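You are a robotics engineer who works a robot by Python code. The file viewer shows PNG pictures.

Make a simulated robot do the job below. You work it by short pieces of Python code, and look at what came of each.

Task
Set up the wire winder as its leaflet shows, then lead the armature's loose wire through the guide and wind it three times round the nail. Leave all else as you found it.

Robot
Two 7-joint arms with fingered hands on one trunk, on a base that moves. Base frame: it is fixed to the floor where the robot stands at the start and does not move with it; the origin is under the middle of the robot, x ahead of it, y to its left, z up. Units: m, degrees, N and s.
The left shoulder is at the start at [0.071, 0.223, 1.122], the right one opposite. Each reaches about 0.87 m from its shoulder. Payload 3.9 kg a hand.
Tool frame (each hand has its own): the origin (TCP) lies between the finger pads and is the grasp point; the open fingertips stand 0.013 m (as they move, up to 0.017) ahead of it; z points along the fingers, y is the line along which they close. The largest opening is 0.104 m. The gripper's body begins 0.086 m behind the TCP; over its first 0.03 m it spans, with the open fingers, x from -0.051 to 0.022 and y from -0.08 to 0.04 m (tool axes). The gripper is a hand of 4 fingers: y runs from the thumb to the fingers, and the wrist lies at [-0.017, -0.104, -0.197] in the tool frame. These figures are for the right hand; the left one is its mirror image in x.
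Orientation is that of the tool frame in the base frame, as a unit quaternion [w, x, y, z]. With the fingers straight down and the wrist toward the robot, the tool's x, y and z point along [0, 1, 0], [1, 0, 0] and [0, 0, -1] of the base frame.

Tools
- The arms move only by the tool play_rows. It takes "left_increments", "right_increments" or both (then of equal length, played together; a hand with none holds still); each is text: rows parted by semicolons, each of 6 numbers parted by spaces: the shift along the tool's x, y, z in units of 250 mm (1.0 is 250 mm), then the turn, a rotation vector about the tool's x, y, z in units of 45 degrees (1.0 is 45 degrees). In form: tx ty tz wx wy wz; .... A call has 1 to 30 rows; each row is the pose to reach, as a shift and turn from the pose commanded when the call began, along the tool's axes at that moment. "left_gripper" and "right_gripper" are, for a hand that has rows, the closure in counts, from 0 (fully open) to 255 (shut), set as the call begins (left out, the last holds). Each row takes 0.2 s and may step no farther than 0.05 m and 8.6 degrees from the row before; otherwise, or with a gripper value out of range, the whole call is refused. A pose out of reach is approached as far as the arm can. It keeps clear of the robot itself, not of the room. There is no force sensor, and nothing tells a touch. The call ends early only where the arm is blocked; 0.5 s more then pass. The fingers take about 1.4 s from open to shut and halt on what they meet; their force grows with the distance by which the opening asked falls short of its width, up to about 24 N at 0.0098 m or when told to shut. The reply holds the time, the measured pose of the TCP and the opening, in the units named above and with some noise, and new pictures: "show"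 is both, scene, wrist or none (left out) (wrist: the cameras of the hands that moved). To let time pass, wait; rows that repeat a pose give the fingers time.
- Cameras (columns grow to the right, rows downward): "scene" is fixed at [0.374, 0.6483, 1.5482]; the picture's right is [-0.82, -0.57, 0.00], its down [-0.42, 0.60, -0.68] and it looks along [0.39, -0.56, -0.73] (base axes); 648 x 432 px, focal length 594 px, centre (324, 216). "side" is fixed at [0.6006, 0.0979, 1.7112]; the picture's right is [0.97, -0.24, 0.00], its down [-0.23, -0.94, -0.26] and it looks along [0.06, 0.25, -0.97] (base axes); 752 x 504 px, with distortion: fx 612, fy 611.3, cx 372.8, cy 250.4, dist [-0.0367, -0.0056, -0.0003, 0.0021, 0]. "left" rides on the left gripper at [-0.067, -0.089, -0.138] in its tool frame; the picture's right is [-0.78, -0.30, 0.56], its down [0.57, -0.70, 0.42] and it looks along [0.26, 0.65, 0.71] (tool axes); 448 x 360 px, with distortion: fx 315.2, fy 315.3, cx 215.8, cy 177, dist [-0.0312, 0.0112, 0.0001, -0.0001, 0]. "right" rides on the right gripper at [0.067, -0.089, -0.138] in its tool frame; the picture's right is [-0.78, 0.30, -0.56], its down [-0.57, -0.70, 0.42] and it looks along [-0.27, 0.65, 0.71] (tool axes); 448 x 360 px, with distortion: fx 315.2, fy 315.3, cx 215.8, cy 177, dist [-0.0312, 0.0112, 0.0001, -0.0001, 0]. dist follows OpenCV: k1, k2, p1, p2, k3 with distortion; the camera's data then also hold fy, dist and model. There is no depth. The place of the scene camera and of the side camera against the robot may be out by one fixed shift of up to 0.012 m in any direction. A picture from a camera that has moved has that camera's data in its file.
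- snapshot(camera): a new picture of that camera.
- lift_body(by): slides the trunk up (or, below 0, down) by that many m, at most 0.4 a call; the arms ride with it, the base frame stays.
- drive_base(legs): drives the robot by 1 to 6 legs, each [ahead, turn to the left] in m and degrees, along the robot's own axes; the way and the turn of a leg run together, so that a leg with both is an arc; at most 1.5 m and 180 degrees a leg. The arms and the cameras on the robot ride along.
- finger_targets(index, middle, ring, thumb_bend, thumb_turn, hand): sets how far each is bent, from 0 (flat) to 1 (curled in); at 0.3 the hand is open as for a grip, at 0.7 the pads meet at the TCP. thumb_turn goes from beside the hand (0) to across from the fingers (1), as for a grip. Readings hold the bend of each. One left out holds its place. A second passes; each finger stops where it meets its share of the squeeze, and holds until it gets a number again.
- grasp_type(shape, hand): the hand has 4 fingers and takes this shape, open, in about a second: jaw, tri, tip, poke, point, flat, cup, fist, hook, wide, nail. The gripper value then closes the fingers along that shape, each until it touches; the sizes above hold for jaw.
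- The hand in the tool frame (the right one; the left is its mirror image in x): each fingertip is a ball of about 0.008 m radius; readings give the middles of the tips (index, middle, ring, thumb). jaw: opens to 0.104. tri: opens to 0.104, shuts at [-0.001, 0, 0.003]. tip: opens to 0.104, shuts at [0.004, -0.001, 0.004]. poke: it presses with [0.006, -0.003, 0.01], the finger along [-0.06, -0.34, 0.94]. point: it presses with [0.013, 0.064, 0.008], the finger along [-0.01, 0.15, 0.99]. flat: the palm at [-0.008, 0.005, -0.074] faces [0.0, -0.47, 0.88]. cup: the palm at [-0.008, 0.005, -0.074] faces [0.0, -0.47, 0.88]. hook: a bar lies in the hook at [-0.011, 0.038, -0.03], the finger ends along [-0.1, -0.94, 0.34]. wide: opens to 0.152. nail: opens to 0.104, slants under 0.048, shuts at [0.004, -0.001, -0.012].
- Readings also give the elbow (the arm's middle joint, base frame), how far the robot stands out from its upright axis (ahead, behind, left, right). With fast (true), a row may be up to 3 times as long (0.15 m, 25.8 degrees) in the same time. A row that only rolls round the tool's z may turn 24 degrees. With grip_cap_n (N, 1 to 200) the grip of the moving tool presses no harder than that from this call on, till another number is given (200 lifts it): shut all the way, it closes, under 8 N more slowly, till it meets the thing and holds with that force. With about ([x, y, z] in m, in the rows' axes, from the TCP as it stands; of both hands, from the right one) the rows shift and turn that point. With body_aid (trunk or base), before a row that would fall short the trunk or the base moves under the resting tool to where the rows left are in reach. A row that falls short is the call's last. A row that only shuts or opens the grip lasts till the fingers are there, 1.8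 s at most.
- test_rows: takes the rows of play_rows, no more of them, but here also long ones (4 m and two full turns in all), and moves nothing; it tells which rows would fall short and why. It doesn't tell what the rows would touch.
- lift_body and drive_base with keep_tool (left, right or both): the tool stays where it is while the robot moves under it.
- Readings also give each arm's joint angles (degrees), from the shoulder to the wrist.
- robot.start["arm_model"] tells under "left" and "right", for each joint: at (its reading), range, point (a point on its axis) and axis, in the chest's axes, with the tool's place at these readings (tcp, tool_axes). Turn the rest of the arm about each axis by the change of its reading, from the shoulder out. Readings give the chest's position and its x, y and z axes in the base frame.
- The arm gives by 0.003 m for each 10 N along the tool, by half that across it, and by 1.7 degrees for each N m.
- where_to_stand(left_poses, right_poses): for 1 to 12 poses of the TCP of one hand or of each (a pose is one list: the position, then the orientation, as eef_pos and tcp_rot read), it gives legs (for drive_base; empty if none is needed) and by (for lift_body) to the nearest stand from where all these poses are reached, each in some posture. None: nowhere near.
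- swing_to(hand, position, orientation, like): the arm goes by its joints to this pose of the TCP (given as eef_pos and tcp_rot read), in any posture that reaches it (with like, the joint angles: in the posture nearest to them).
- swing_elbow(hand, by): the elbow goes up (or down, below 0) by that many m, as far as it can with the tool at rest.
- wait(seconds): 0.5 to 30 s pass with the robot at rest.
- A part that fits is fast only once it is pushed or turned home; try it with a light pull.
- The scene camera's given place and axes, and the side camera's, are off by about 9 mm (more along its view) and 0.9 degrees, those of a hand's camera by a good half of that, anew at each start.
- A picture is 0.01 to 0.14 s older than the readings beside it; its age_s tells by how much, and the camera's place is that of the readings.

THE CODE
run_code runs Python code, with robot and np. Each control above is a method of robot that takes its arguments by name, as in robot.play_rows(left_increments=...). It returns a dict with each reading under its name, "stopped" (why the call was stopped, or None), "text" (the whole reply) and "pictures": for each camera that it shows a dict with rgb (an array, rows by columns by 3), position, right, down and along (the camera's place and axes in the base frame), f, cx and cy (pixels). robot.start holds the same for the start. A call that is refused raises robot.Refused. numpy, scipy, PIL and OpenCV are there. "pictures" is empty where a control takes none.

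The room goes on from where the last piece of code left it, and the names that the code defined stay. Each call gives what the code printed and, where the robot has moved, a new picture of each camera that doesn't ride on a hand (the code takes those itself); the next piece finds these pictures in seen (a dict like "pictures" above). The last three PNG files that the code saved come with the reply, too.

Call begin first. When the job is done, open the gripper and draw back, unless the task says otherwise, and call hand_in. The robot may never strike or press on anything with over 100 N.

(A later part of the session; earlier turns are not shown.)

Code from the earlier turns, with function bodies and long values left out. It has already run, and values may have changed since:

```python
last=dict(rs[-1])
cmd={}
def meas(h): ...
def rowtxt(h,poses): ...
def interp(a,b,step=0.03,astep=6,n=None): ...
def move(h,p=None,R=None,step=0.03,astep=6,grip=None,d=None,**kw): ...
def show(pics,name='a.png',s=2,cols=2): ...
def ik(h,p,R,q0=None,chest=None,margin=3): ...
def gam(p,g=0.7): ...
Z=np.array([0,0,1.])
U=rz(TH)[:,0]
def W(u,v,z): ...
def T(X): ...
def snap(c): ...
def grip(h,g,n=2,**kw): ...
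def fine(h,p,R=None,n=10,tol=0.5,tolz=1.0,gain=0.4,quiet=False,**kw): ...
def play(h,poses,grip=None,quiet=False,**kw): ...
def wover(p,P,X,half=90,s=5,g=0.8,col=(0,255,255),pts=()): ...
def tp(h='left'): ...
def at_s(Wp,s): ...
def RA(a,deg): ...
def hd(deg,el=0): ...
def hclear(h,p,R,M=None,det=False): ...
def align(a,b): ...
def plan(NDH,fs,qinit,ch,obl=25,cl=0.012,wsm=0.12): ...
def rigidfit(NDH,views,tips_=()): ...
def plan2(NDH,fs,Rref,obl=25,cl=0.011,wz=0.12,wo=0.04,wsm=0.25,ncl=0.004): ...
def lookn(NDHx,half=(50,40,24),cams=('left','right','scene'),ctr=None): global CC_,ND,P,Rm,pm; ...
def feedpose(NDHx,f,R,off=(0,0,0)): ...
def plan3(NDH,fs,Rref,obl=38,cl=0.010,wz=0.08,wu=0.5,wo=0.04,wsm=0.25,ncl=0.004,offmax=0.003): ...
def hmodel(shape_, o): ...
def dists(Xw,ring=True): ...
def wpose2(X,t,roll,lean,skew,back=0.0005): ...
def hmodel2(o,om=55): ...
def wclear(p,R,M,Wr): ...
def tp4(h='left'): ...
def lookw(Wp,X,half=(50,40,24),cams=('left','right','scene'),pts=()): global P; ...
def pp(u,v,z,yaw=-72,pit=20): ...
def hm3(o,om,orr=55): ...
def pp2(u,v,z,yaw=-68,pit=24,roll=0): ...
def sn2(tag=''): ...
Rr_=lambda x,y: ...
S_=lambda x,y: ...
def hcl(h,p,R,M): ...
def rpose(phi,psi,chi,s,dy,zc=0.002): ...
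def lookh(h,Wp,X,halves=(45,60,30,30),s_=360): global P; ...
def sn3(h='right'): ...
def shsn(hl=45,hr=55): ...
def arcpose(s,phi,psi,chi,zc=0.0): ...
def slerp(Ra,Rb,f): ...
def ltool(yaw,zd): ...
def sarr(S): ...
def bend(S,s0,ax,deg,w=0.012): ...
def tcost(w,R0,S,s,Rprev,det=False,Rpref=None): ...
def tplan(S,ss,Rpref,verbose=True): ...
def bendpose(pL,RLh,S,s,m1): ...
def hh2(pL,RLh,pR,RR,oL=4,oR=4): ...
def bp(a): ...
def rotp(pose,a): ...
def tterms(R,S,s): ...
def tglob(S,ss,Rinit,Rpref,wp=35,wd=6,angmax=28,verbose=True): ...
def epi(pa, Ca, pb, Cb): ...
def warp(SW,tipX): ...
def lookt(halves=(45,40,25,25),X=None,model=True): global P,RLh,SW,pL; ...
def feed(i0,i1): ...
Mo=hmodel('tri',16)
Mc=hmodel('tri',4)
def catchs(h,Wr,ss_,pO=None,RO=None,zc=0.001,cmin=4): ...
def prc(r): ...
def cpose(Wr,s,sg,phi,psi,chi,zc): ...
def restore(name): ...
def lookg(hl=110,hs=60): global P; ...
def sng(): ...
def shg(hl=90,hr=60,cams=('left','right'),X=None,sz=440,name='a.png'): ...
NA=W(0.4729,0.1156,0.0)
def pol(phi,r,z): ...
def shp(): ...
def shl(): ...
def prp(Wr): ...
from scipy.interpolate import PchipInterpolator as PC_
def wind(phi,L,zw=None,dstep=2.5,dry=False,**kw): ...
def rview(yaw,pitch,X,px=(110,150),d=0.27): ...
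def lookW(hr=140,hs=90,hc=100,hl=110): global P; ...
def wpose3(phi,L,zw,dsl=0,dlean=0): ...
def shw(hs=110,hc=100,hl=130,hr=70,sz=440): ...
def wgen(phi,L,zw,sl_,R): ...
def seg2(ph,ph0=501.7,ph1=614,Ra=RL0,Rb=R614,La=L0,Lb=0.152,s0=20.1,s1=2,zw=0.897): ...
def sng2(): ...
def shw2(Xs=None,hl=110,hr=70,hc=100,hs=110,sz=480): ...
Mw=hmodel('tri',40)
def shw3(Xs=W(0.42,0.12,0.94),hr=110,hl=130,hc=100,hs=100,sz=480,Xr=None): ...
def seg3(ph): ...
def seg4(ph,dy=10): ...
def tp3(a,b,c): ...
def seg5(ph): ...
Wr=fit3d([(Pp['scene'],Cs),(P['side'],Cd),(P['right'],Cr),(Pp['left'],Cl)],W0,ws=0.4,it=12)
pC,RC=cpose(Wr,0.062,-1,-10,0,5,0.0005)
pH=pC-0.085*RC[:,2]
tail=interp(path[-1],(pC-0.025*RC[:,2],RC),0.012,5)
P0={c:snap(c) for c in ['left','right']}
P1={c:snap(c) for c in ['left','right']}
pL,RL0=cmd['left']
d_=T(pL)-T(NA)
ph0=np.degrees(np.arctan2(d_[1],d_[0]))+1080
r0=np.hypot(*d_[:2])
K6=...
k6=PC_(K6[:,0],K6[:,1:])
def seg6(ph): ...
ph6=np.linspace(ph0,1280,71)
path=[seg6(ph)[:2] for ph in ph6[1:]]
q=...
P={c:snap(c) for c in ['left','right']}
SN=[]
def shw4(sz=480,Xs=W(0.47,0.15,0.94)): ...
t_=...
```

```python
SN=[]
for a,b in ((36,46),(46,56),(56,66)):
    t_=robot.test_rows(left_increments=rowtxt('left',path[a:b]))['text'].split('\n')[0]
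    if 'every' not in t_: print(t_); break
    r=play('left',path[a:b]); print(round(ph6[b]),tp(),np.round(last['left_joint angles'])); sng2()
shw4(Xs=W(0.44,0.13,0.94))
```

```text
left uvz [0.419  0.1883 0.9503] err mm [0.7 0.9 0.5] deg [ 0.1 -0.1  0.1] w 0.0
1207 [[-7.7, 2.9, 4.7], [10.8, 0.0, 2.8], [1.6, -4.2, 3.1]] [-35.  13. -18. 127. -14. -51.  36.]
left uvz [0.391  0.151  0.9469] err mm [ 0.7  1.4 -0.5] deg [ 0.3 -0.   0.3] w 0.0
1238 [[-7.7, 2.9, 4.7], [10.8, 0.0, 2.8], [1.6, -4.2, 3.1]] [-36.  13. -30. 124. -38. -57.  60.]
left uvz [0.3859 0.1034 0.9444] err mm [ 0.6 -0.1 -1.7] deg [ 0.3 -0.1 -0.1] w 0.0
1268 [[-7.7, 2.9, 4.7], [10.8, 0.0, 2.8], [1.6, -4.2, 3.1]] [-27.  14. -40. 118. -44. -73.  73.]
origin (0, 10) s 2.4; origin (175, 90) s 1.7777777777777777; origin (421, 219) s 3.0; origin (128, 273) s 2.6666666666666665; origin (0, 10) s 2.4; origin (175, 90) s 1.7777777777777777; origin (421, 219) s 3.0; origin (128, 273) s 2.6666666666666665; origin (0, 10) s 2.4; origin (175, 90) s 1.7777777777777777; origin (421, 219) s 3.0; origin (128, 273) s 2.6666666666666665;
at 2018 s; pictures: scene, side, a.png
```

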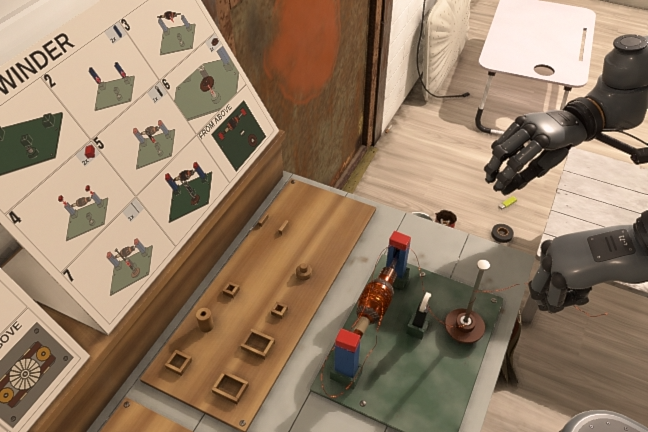

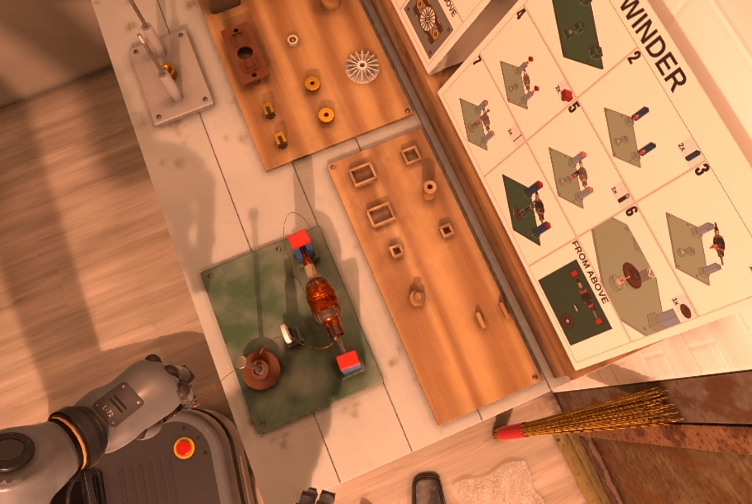

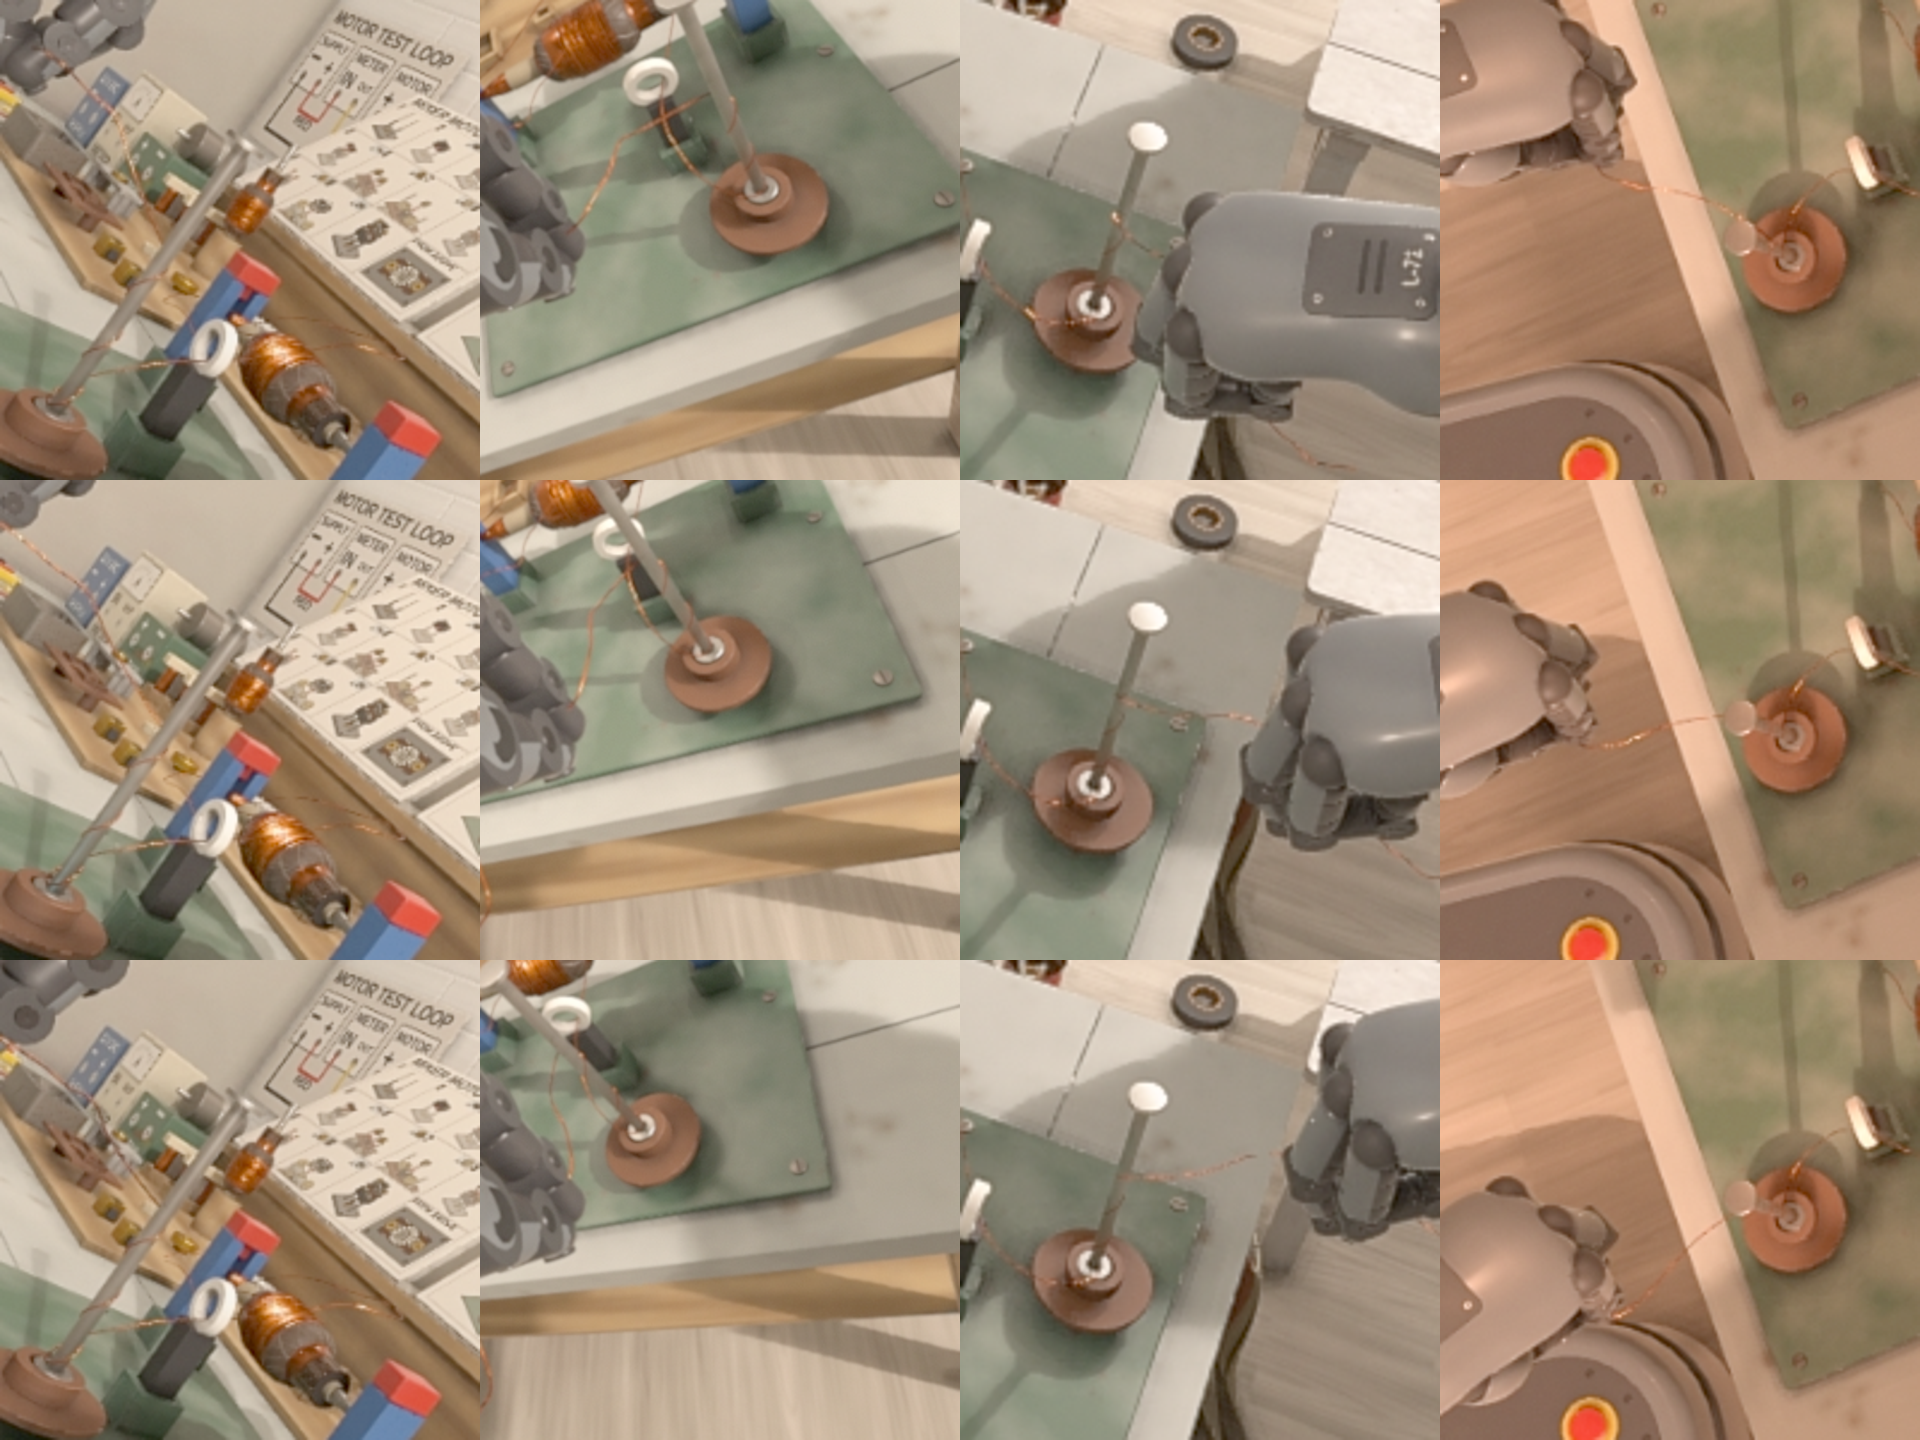

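```python
K6=np.array([[ph0,r0,pL[2],-83,0],[1100,0.079,0.981,-64,4],[1130,0.088,0.969,-42,8],[1170,0.091,0.957,-13,10],[1215,0.090,0.949,10,8],[1280,0.088,0.946,26,3],[1300,0.087,0.945,34,2]]); k6=PC_(K6[:,0],K6[:,1:])
ph7=np.linspace(1271,1292,8); path=[seg6(ph)[:2] for ph in ph7]
print([(round(ph),round(hclear('left',*seg6(ph)[:2],Mc)*1000),hh2(*seg6(ph)[:2],*meas('right'),4,20)) for ph in ph7])
t_=robot.test_rows(left_increments=rowtxt('left',path))['text'].split('\n')[0]; print(t_[:200])
SN=[]
if 'every' in t_:
    r=play('left',path); sng2()
    r=play('left',path[::-1][1:]); sng2()
    show([wover(s[c],None,X,half=hh_,s=320/hh_,g=0.6) for s in SN for c,hh_,X in (('right',70,NA+0.91*Z),('scene',80,W(0.42,0.11,0.94)),('side',70,W(0.42,0.11,0.94)))],'a.png',1,3)
```

```text
[(1271, 30, 137), (1274, 30, 132), (1277, 30, 127), (1280, 30, 121), (1283, 30, 115), (1286, 30, 109), (1289, 29, 103), (1292, 28, 96)]
every row is in reach
left uvz [0.399  0.07   0.9451] err mm [ 0.2  0.8 -0.3] deg [ 0.1 -0.1  0.2] w 0.0
left uvz [0.3871 0.1003 0.945 ] err mm [ 0.9  1.5 -1.4] deg [-0.2 -0.3  0.1] w 0.0
origin (-10, 57) s 4.571428571428571; origin (441, 213) s 4.0; origin (138, 315) s 4.571428571428571; origin (-10, 58) s 4.571428571428571; origin (441, 213) s 4.0; origin (138, 315) s 4.571428571428571;
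at 2022 s; pictures: scene, side, a.png
```

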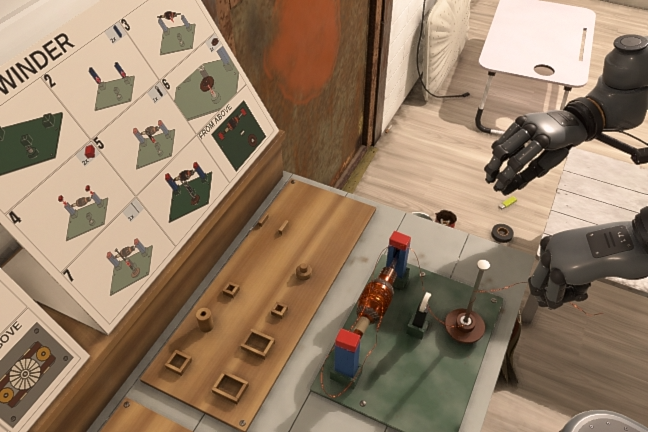

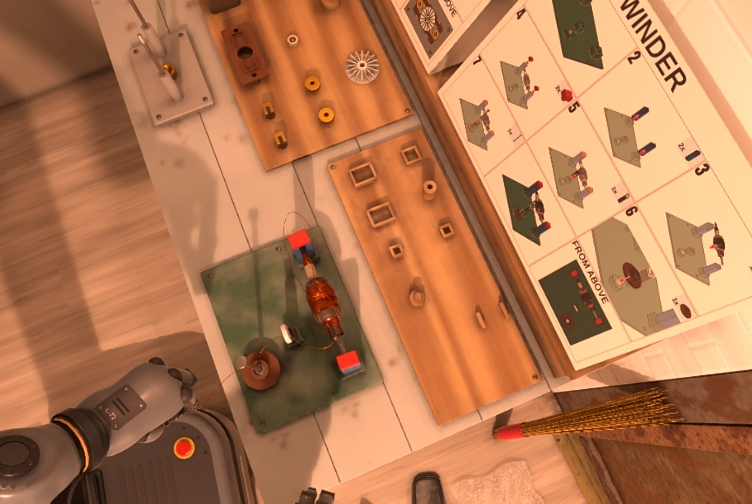

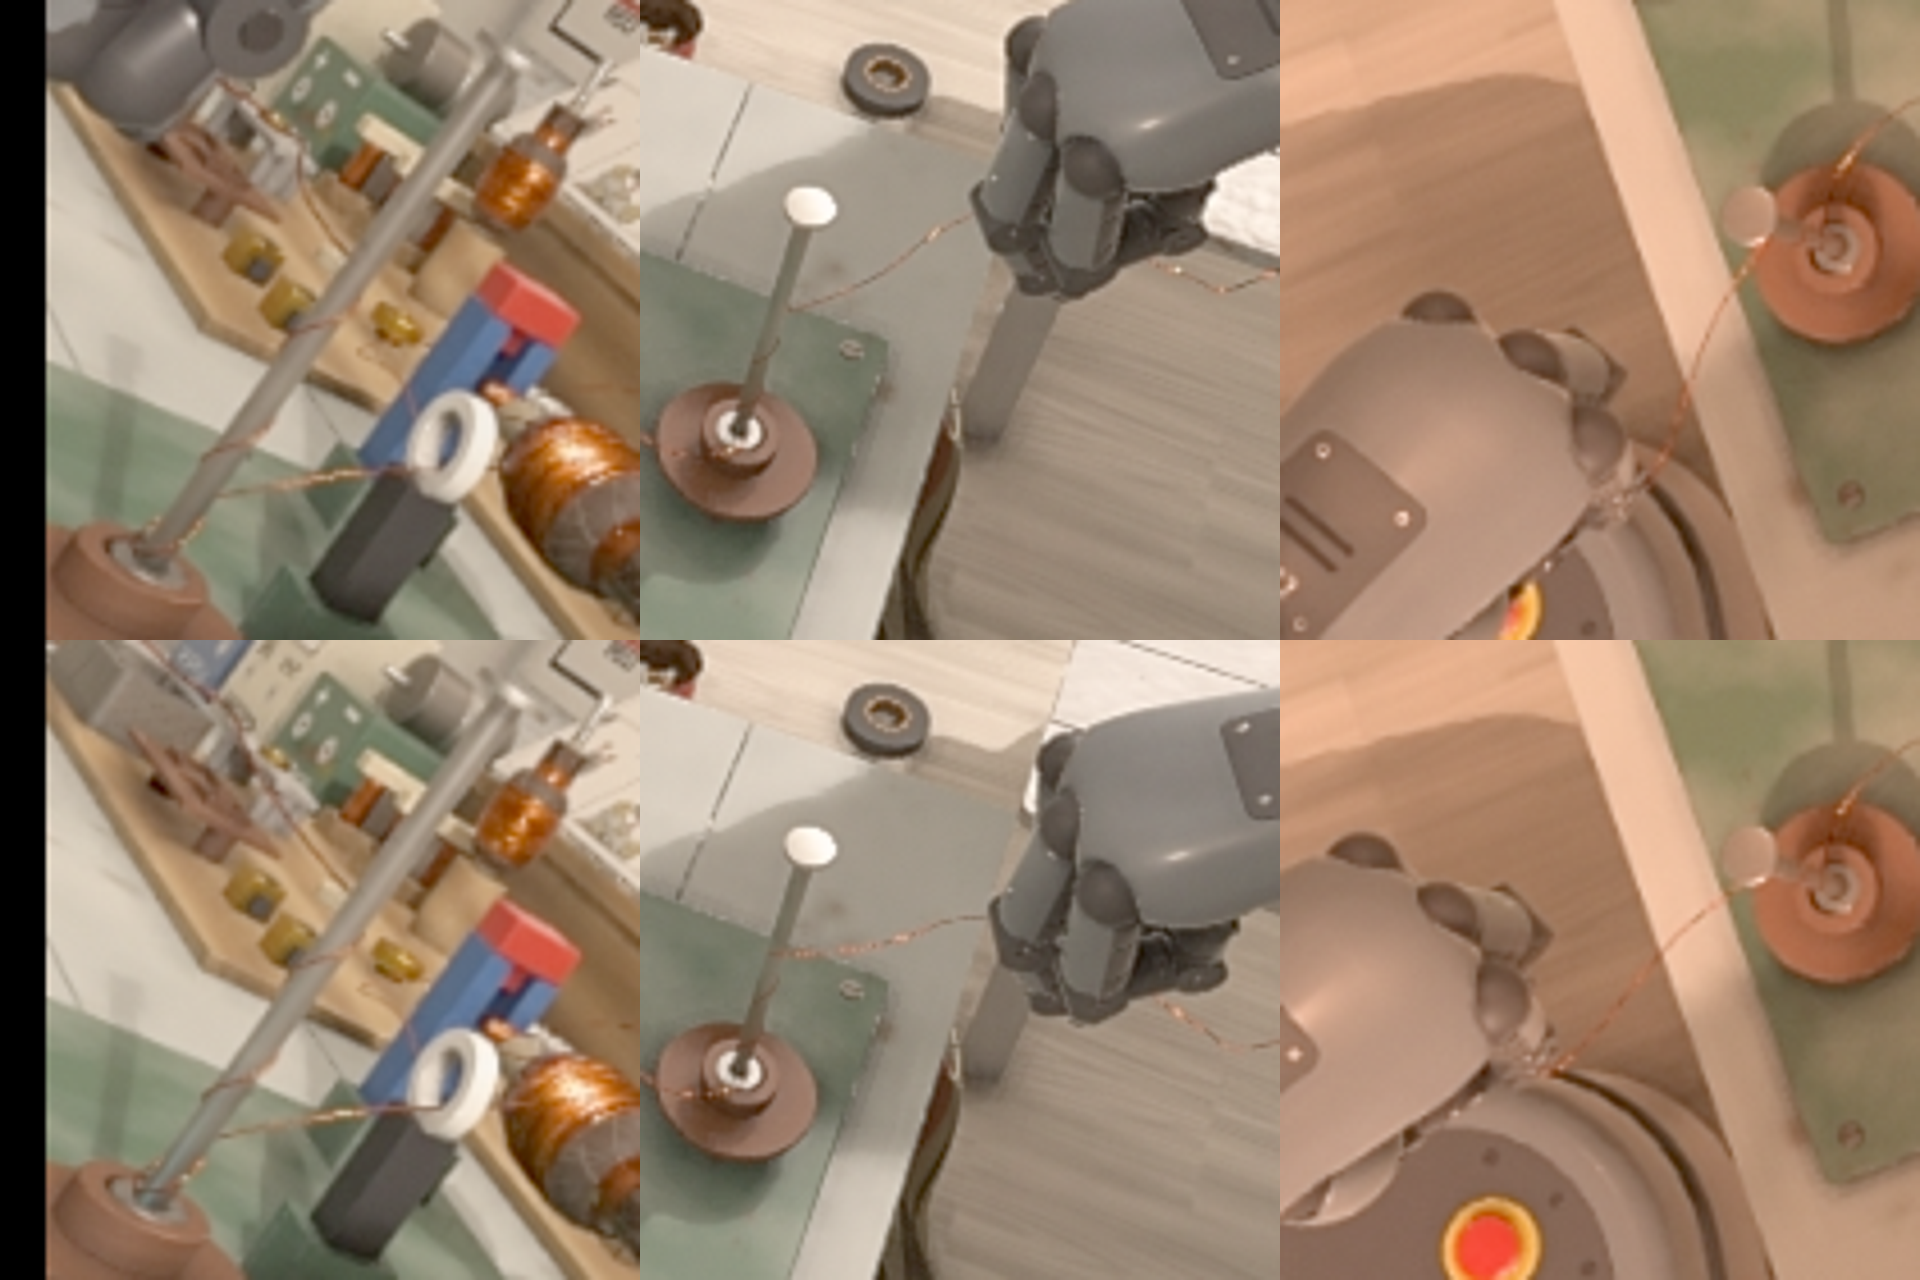

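```python
pO,RO=rview(60,45,NA+0.89*Z,(100,165),0.255)
path=interp(cmd['right'],(pO,RO),0.02,5); t_=robot.test_rows(right_increments=rowtxt('right',path))['text'].split('\n')[0]; c_=min(hclear('right',p,R,Mo) for p,R in path); h_=min(hh2(*meas('left'),p,R,4,20) for p,R in path); print(T(pO),t_[:150],c_,h_)
if 'every' in t_ and c_>0.025 and h_>35: play('right',path)
P={c:snap(c) for c in ['left','right','scene','side']}
show([wover(P['right'],None,NA+0.892*Z,half=62,s=8,g=0.6,pts=[NA+z_*Z+0.013*hd(170) for z_ in np.arange(0.85,0.941,0.01)]),wover(P['left'],None,NA+0.885*Z,half=55,s=9,g=0.6)],'a.png',1,2)
```

```text
[0.4949 0.0013 0.9119] every row is in reach 0.06564020120413744 89
right uvz [0.4952 0.0041 0.9093] err mm [ 0.3  2.8 -2.6] deg [ 0.1 -0.1 -0. ] w 0.0194
origin (46, 105) s 8; origin (187, 114) s 9;
at 2023 s; pictures: scene, side, a.png
```

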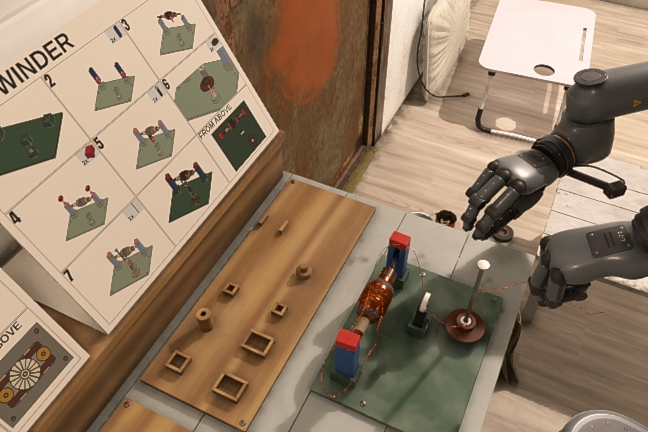

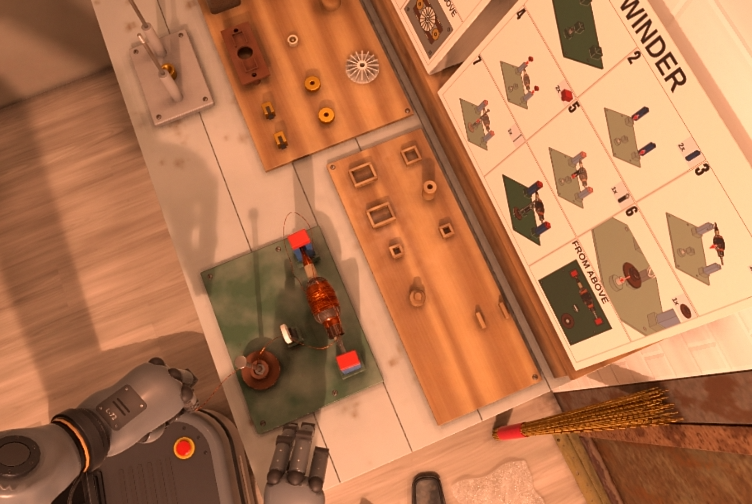

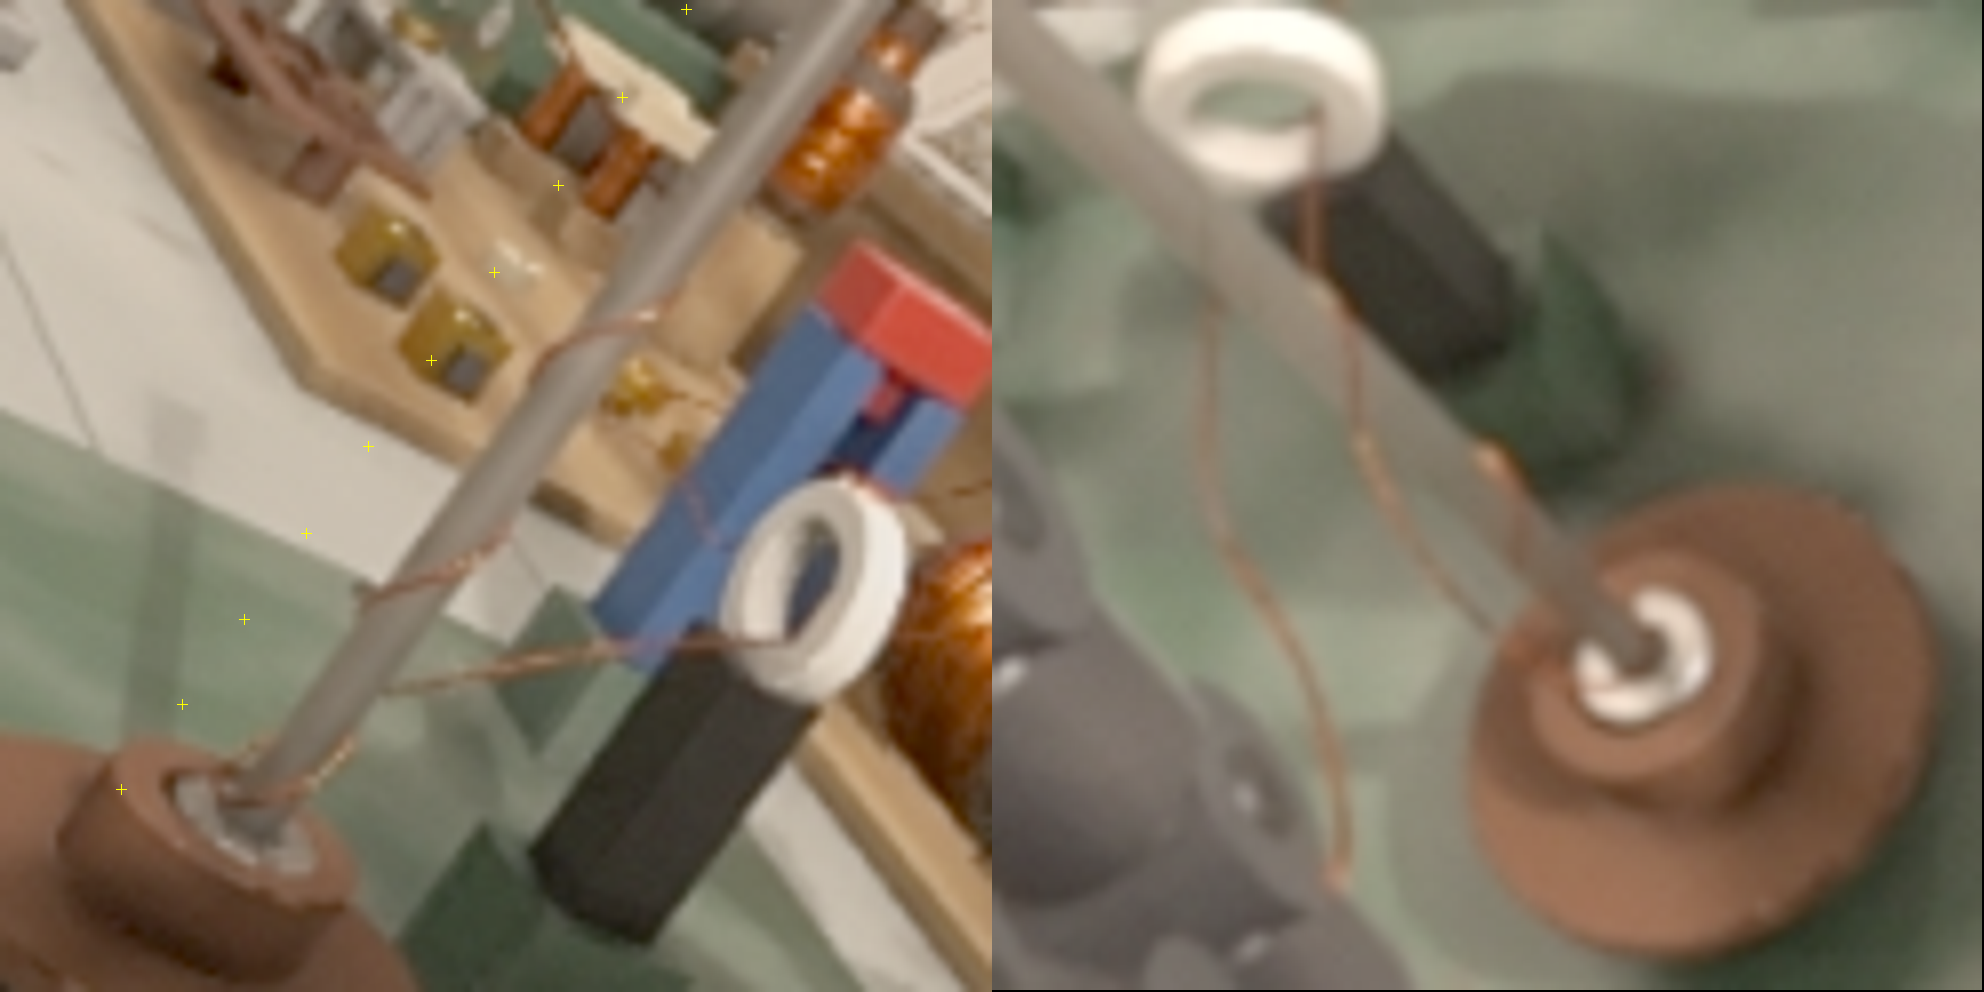

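```python
SN=[]
print(hclear('left',*meas('left'),Mo,True))
print(grip('left',230,3)[0]); print(grip('left',200,3)[0]); sng2()
pL,RLh=cmd['left']
path=interp(cmd['left'],(pL-0.022*RLh[:,2]+0.004*RLh[:,0],RLh),0.005,4); t_=robot.test_rows(left_increments=rowtxt('left',path))['text'].split('\n')[0]; print(t_[:150])
if 'every' in t_: play('left',path)
sng2()
show([wover(s[c],None,X,half=hh_,s=320/hh_,g=0.6) for s in SN for c,hh_,X in (('left',110,(240,230)),('scene',85,W(0.40,0.11,0.95)),('side',75,W(0.40,0.11,0.95)))],'a.png',1,3)
```

```text
{'arm': 160, 'post': 151, 'nail': 24, 'plate': 100, 'guide': 117}
0.0092
0.0213
every row is in reach
left uvz [0.3835 0.1022 0.9677] err mm [ 0.2  0.1 -0.6] deg [-0.2 -0.3  0.1] w 0.0213
origin (130, 120) s 2.909090909090909; origin (454, 209) s 3.764705882352941; origin (115, 316) s 4.266666666666667; origin (130, 120) s 2.909090909090909; origin (454, 209) s 3.764705882352941; origin (115, 316) s 4.266666666666667;
at 2027 s; pictures: scene, side, a.png
```

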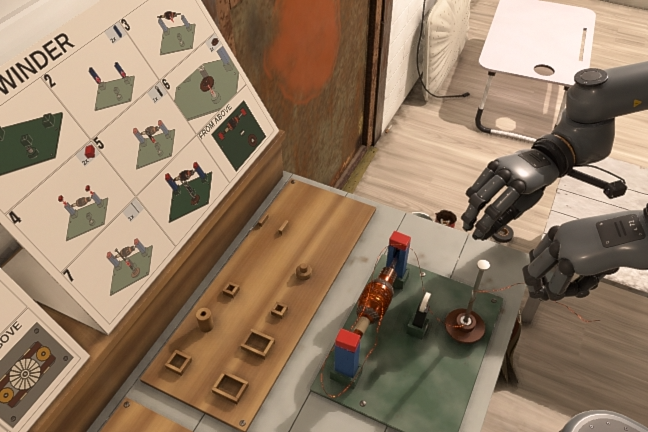

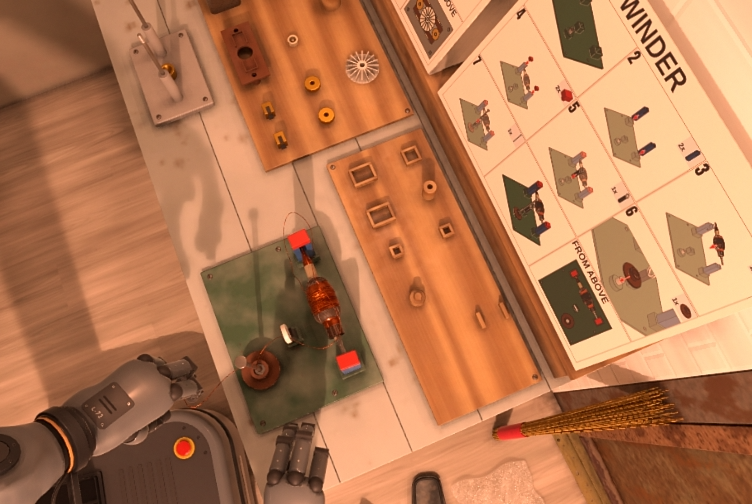

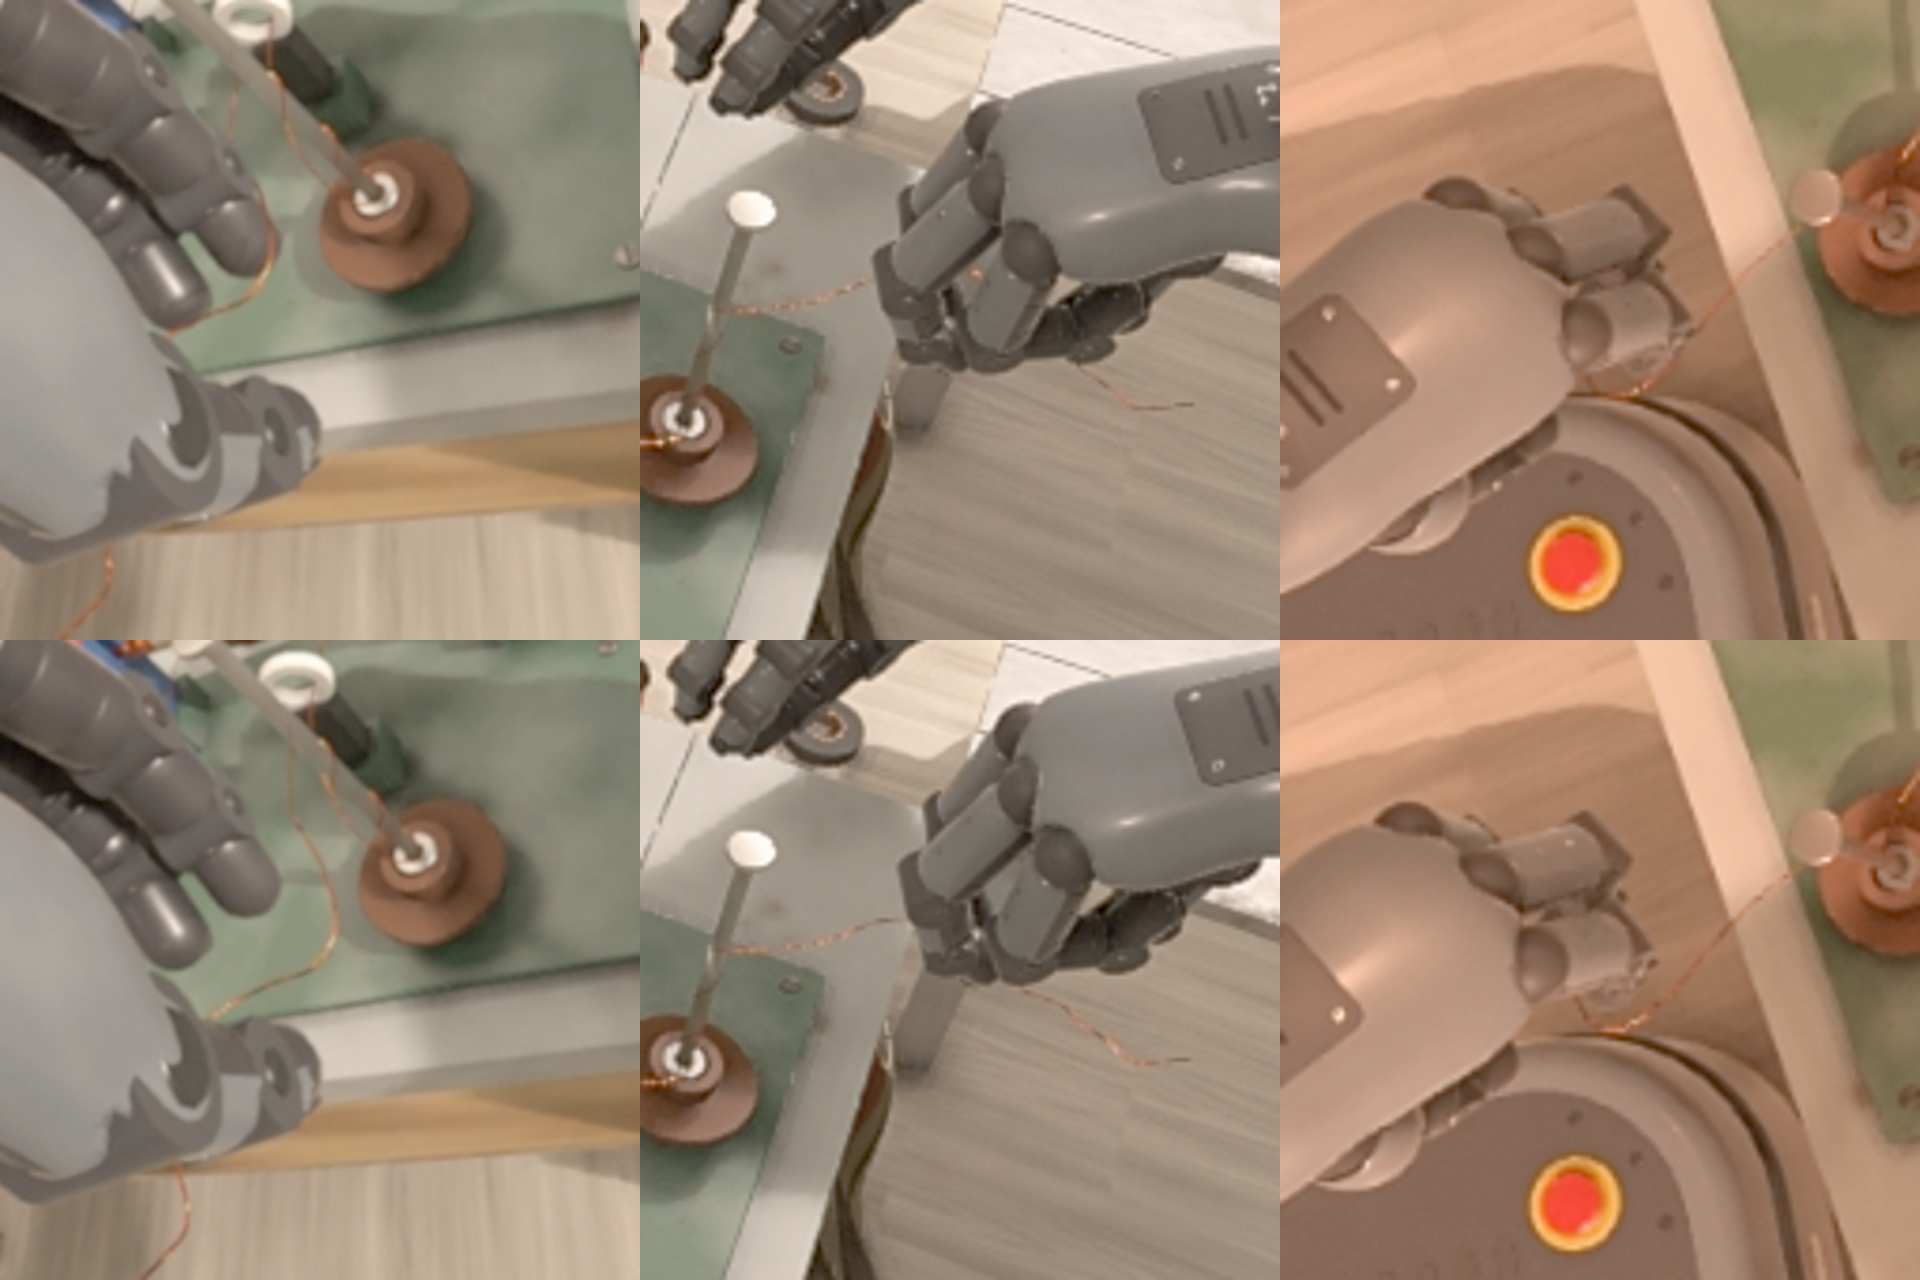

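```python
pL,RLh=cmd['left']
path=interp(cmd['left'],(pL+0.05*Z+0.008*U,RA(Z,-12)@RLh),0.01,4); path+=interp(path[-1],(W(0.41,0.20,1.06),ltool(-15,-Z)),0.02,4); path+=interp(path[-1],(W(0.42,0.30,1.06),ltool(-45,-Z)),0.02,4)
t_=robot.test_rows(left_increments=rowtxt('left',path[:30]))['text'].split('\n')[0]; print(len(path),t_[:200],min(hclear('left',p,R,Mo) for p,R in path))
if 'every' in t_: play('left',path)
print(np.round(last['left_joint angles']))
P={c:snap(c) for c in ['left','right','scene','side']}
show([gam(P['right'],0.7)['rgb'].repeat(2,0).repeat(2,1),gam(P['left'],0.7)['rgb'].repeat(2,0).repeat(2,1),wover(P['scene'],None,W(0.48,0.15,0.9),half=150,s=3,g=0.7),wover(P['side'],None,W(0.48,0.15,0.9),half=150,s=3,g=0.7)],'a.png',1,2)
```

```text
21 left hand would fall short: row 13, 14, 15, 16, 17, 18, 19, 20, 21 (row 13: the arm would meet the robot's body; short by 0.015 m and 4.0 degrees; another posture of the arm reaches the last pose; wit 0.03845399448483422
[-22.  22. -45. 124. -39. -81.  76.]
origin (308, 168) s 3; origin (99, 190) s 3;
at 2027 s; pictures: scene, side, a.png
```

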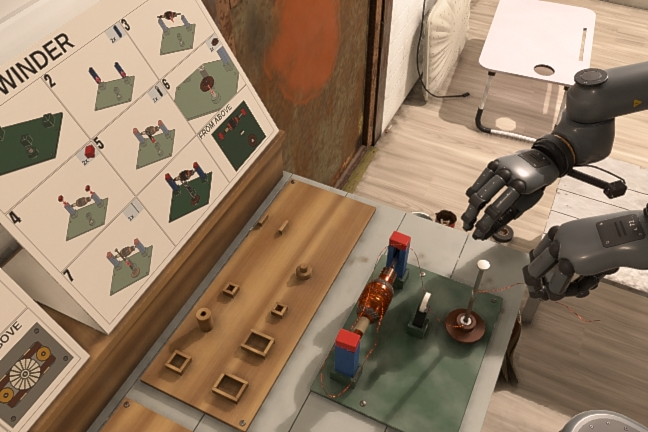

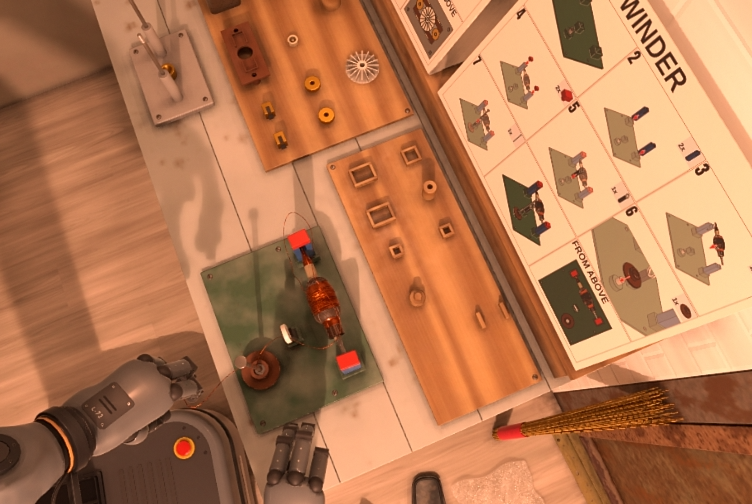

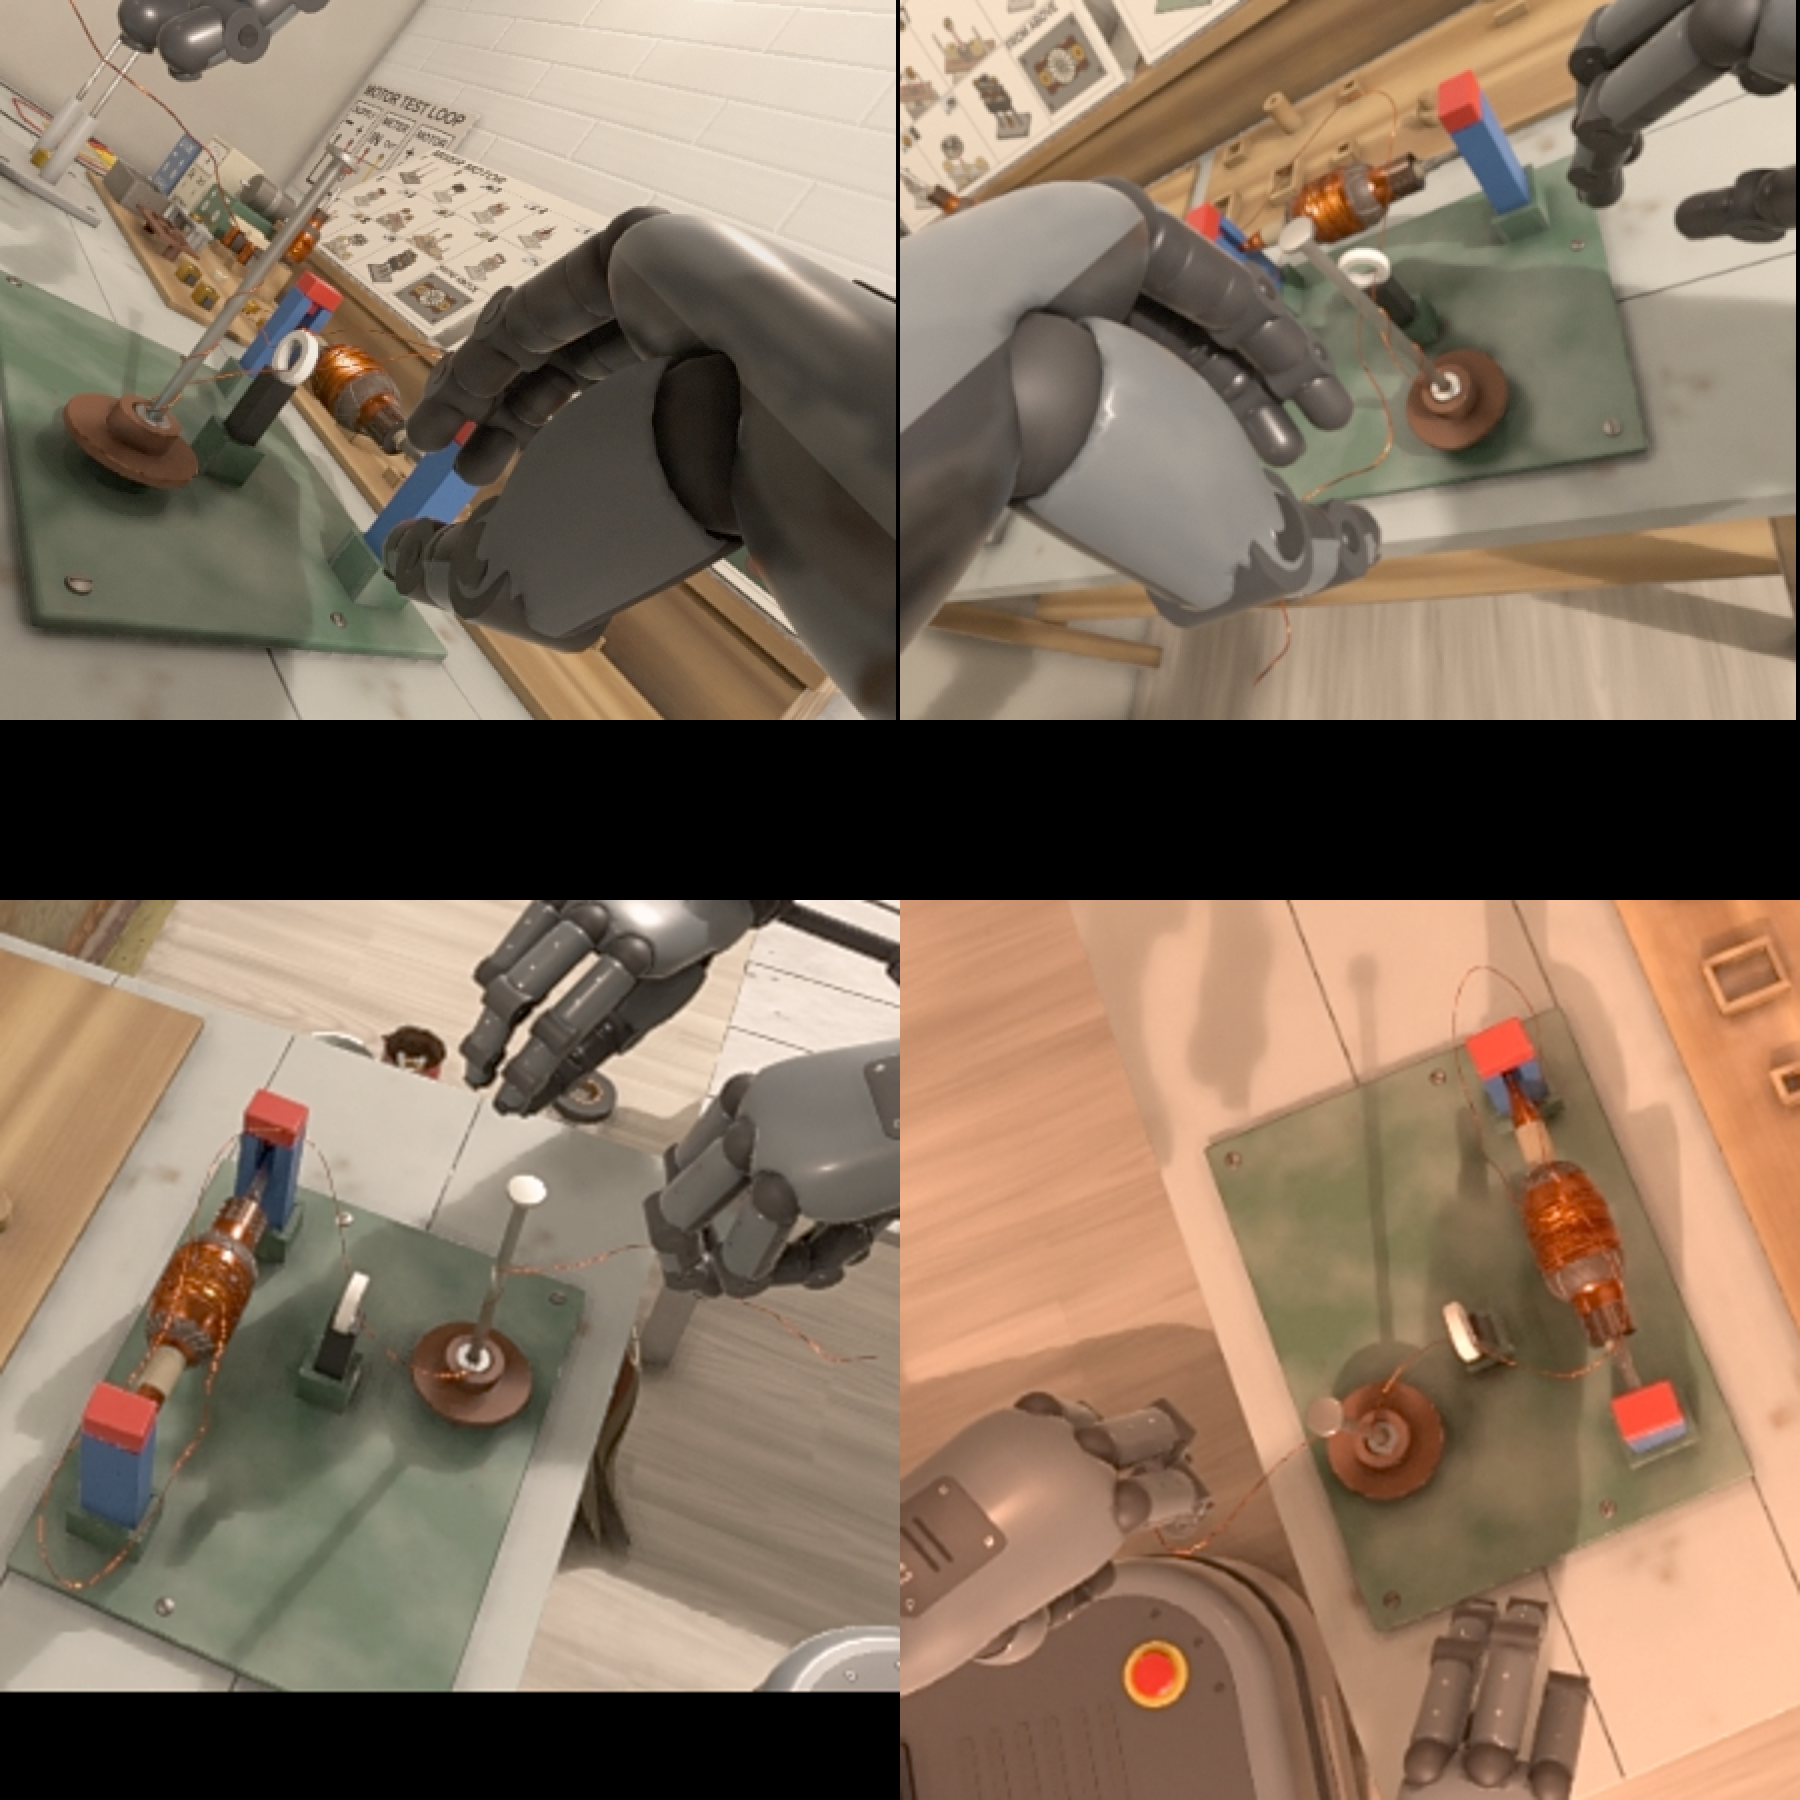

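```python
pL,RLh=cmd['left']
path=interp(cmd['left'],(pL+0.05*Z+0.008*U,RA(Z,-12)@RLh),0.012,4); path+=interp(path[-1],(W(0.44,0.12,1.06),ltool(-2,-Z)),0.02,4); path+=interp(path[-1],(W(0.50,0.20,1.08),ltool(-18,-Z)),0.025,4); path+=interp(path[-1],(W(0.47,0.31,1.08),ltool(-50,-Z)),0.025,5)
t_=robot.test_rows(left_increments=rowtxt('left',path[:30]))['text'].split('\n')[0]; print(len(path),t_[:200],min(hclear('left',p,R,Mo) for p,R in path))
if 'every' in t_: play('left',path)
print(np.round(last['left_joint angles']))
P={c:snap(c) for c in ['left','right','scene','side']}
show([wover(P['right'],None,(130,130),half=130,s=3.4,g=0.7),gam(P['left'],0.7)['rgb'].repeat(2,0).repeat(2,1),wover(P['scene'],None,W(0.48,0.15,0.9),half=150,s=3,g=0.7),wover(P['side'],None,W(0.48,0.15,0.9),half=150,s=3,g=0.7)],'a.png',1,2)
```

```text
21 every row is in reach 0.03915566937917998
left uvz [0.4688 0.311  1.0825] err mm [-1.2  1.   2.5] deg [ 0.1 -0.4  0.3] w 0.0213
[-23.  54.  17. 127.  76. -69. -28.]
origin (0, 0) s 3.4; origin (308, 168) s 3; origin (99, 190) s 3;
at 2032 s; pictures: scene, side, a.png
```

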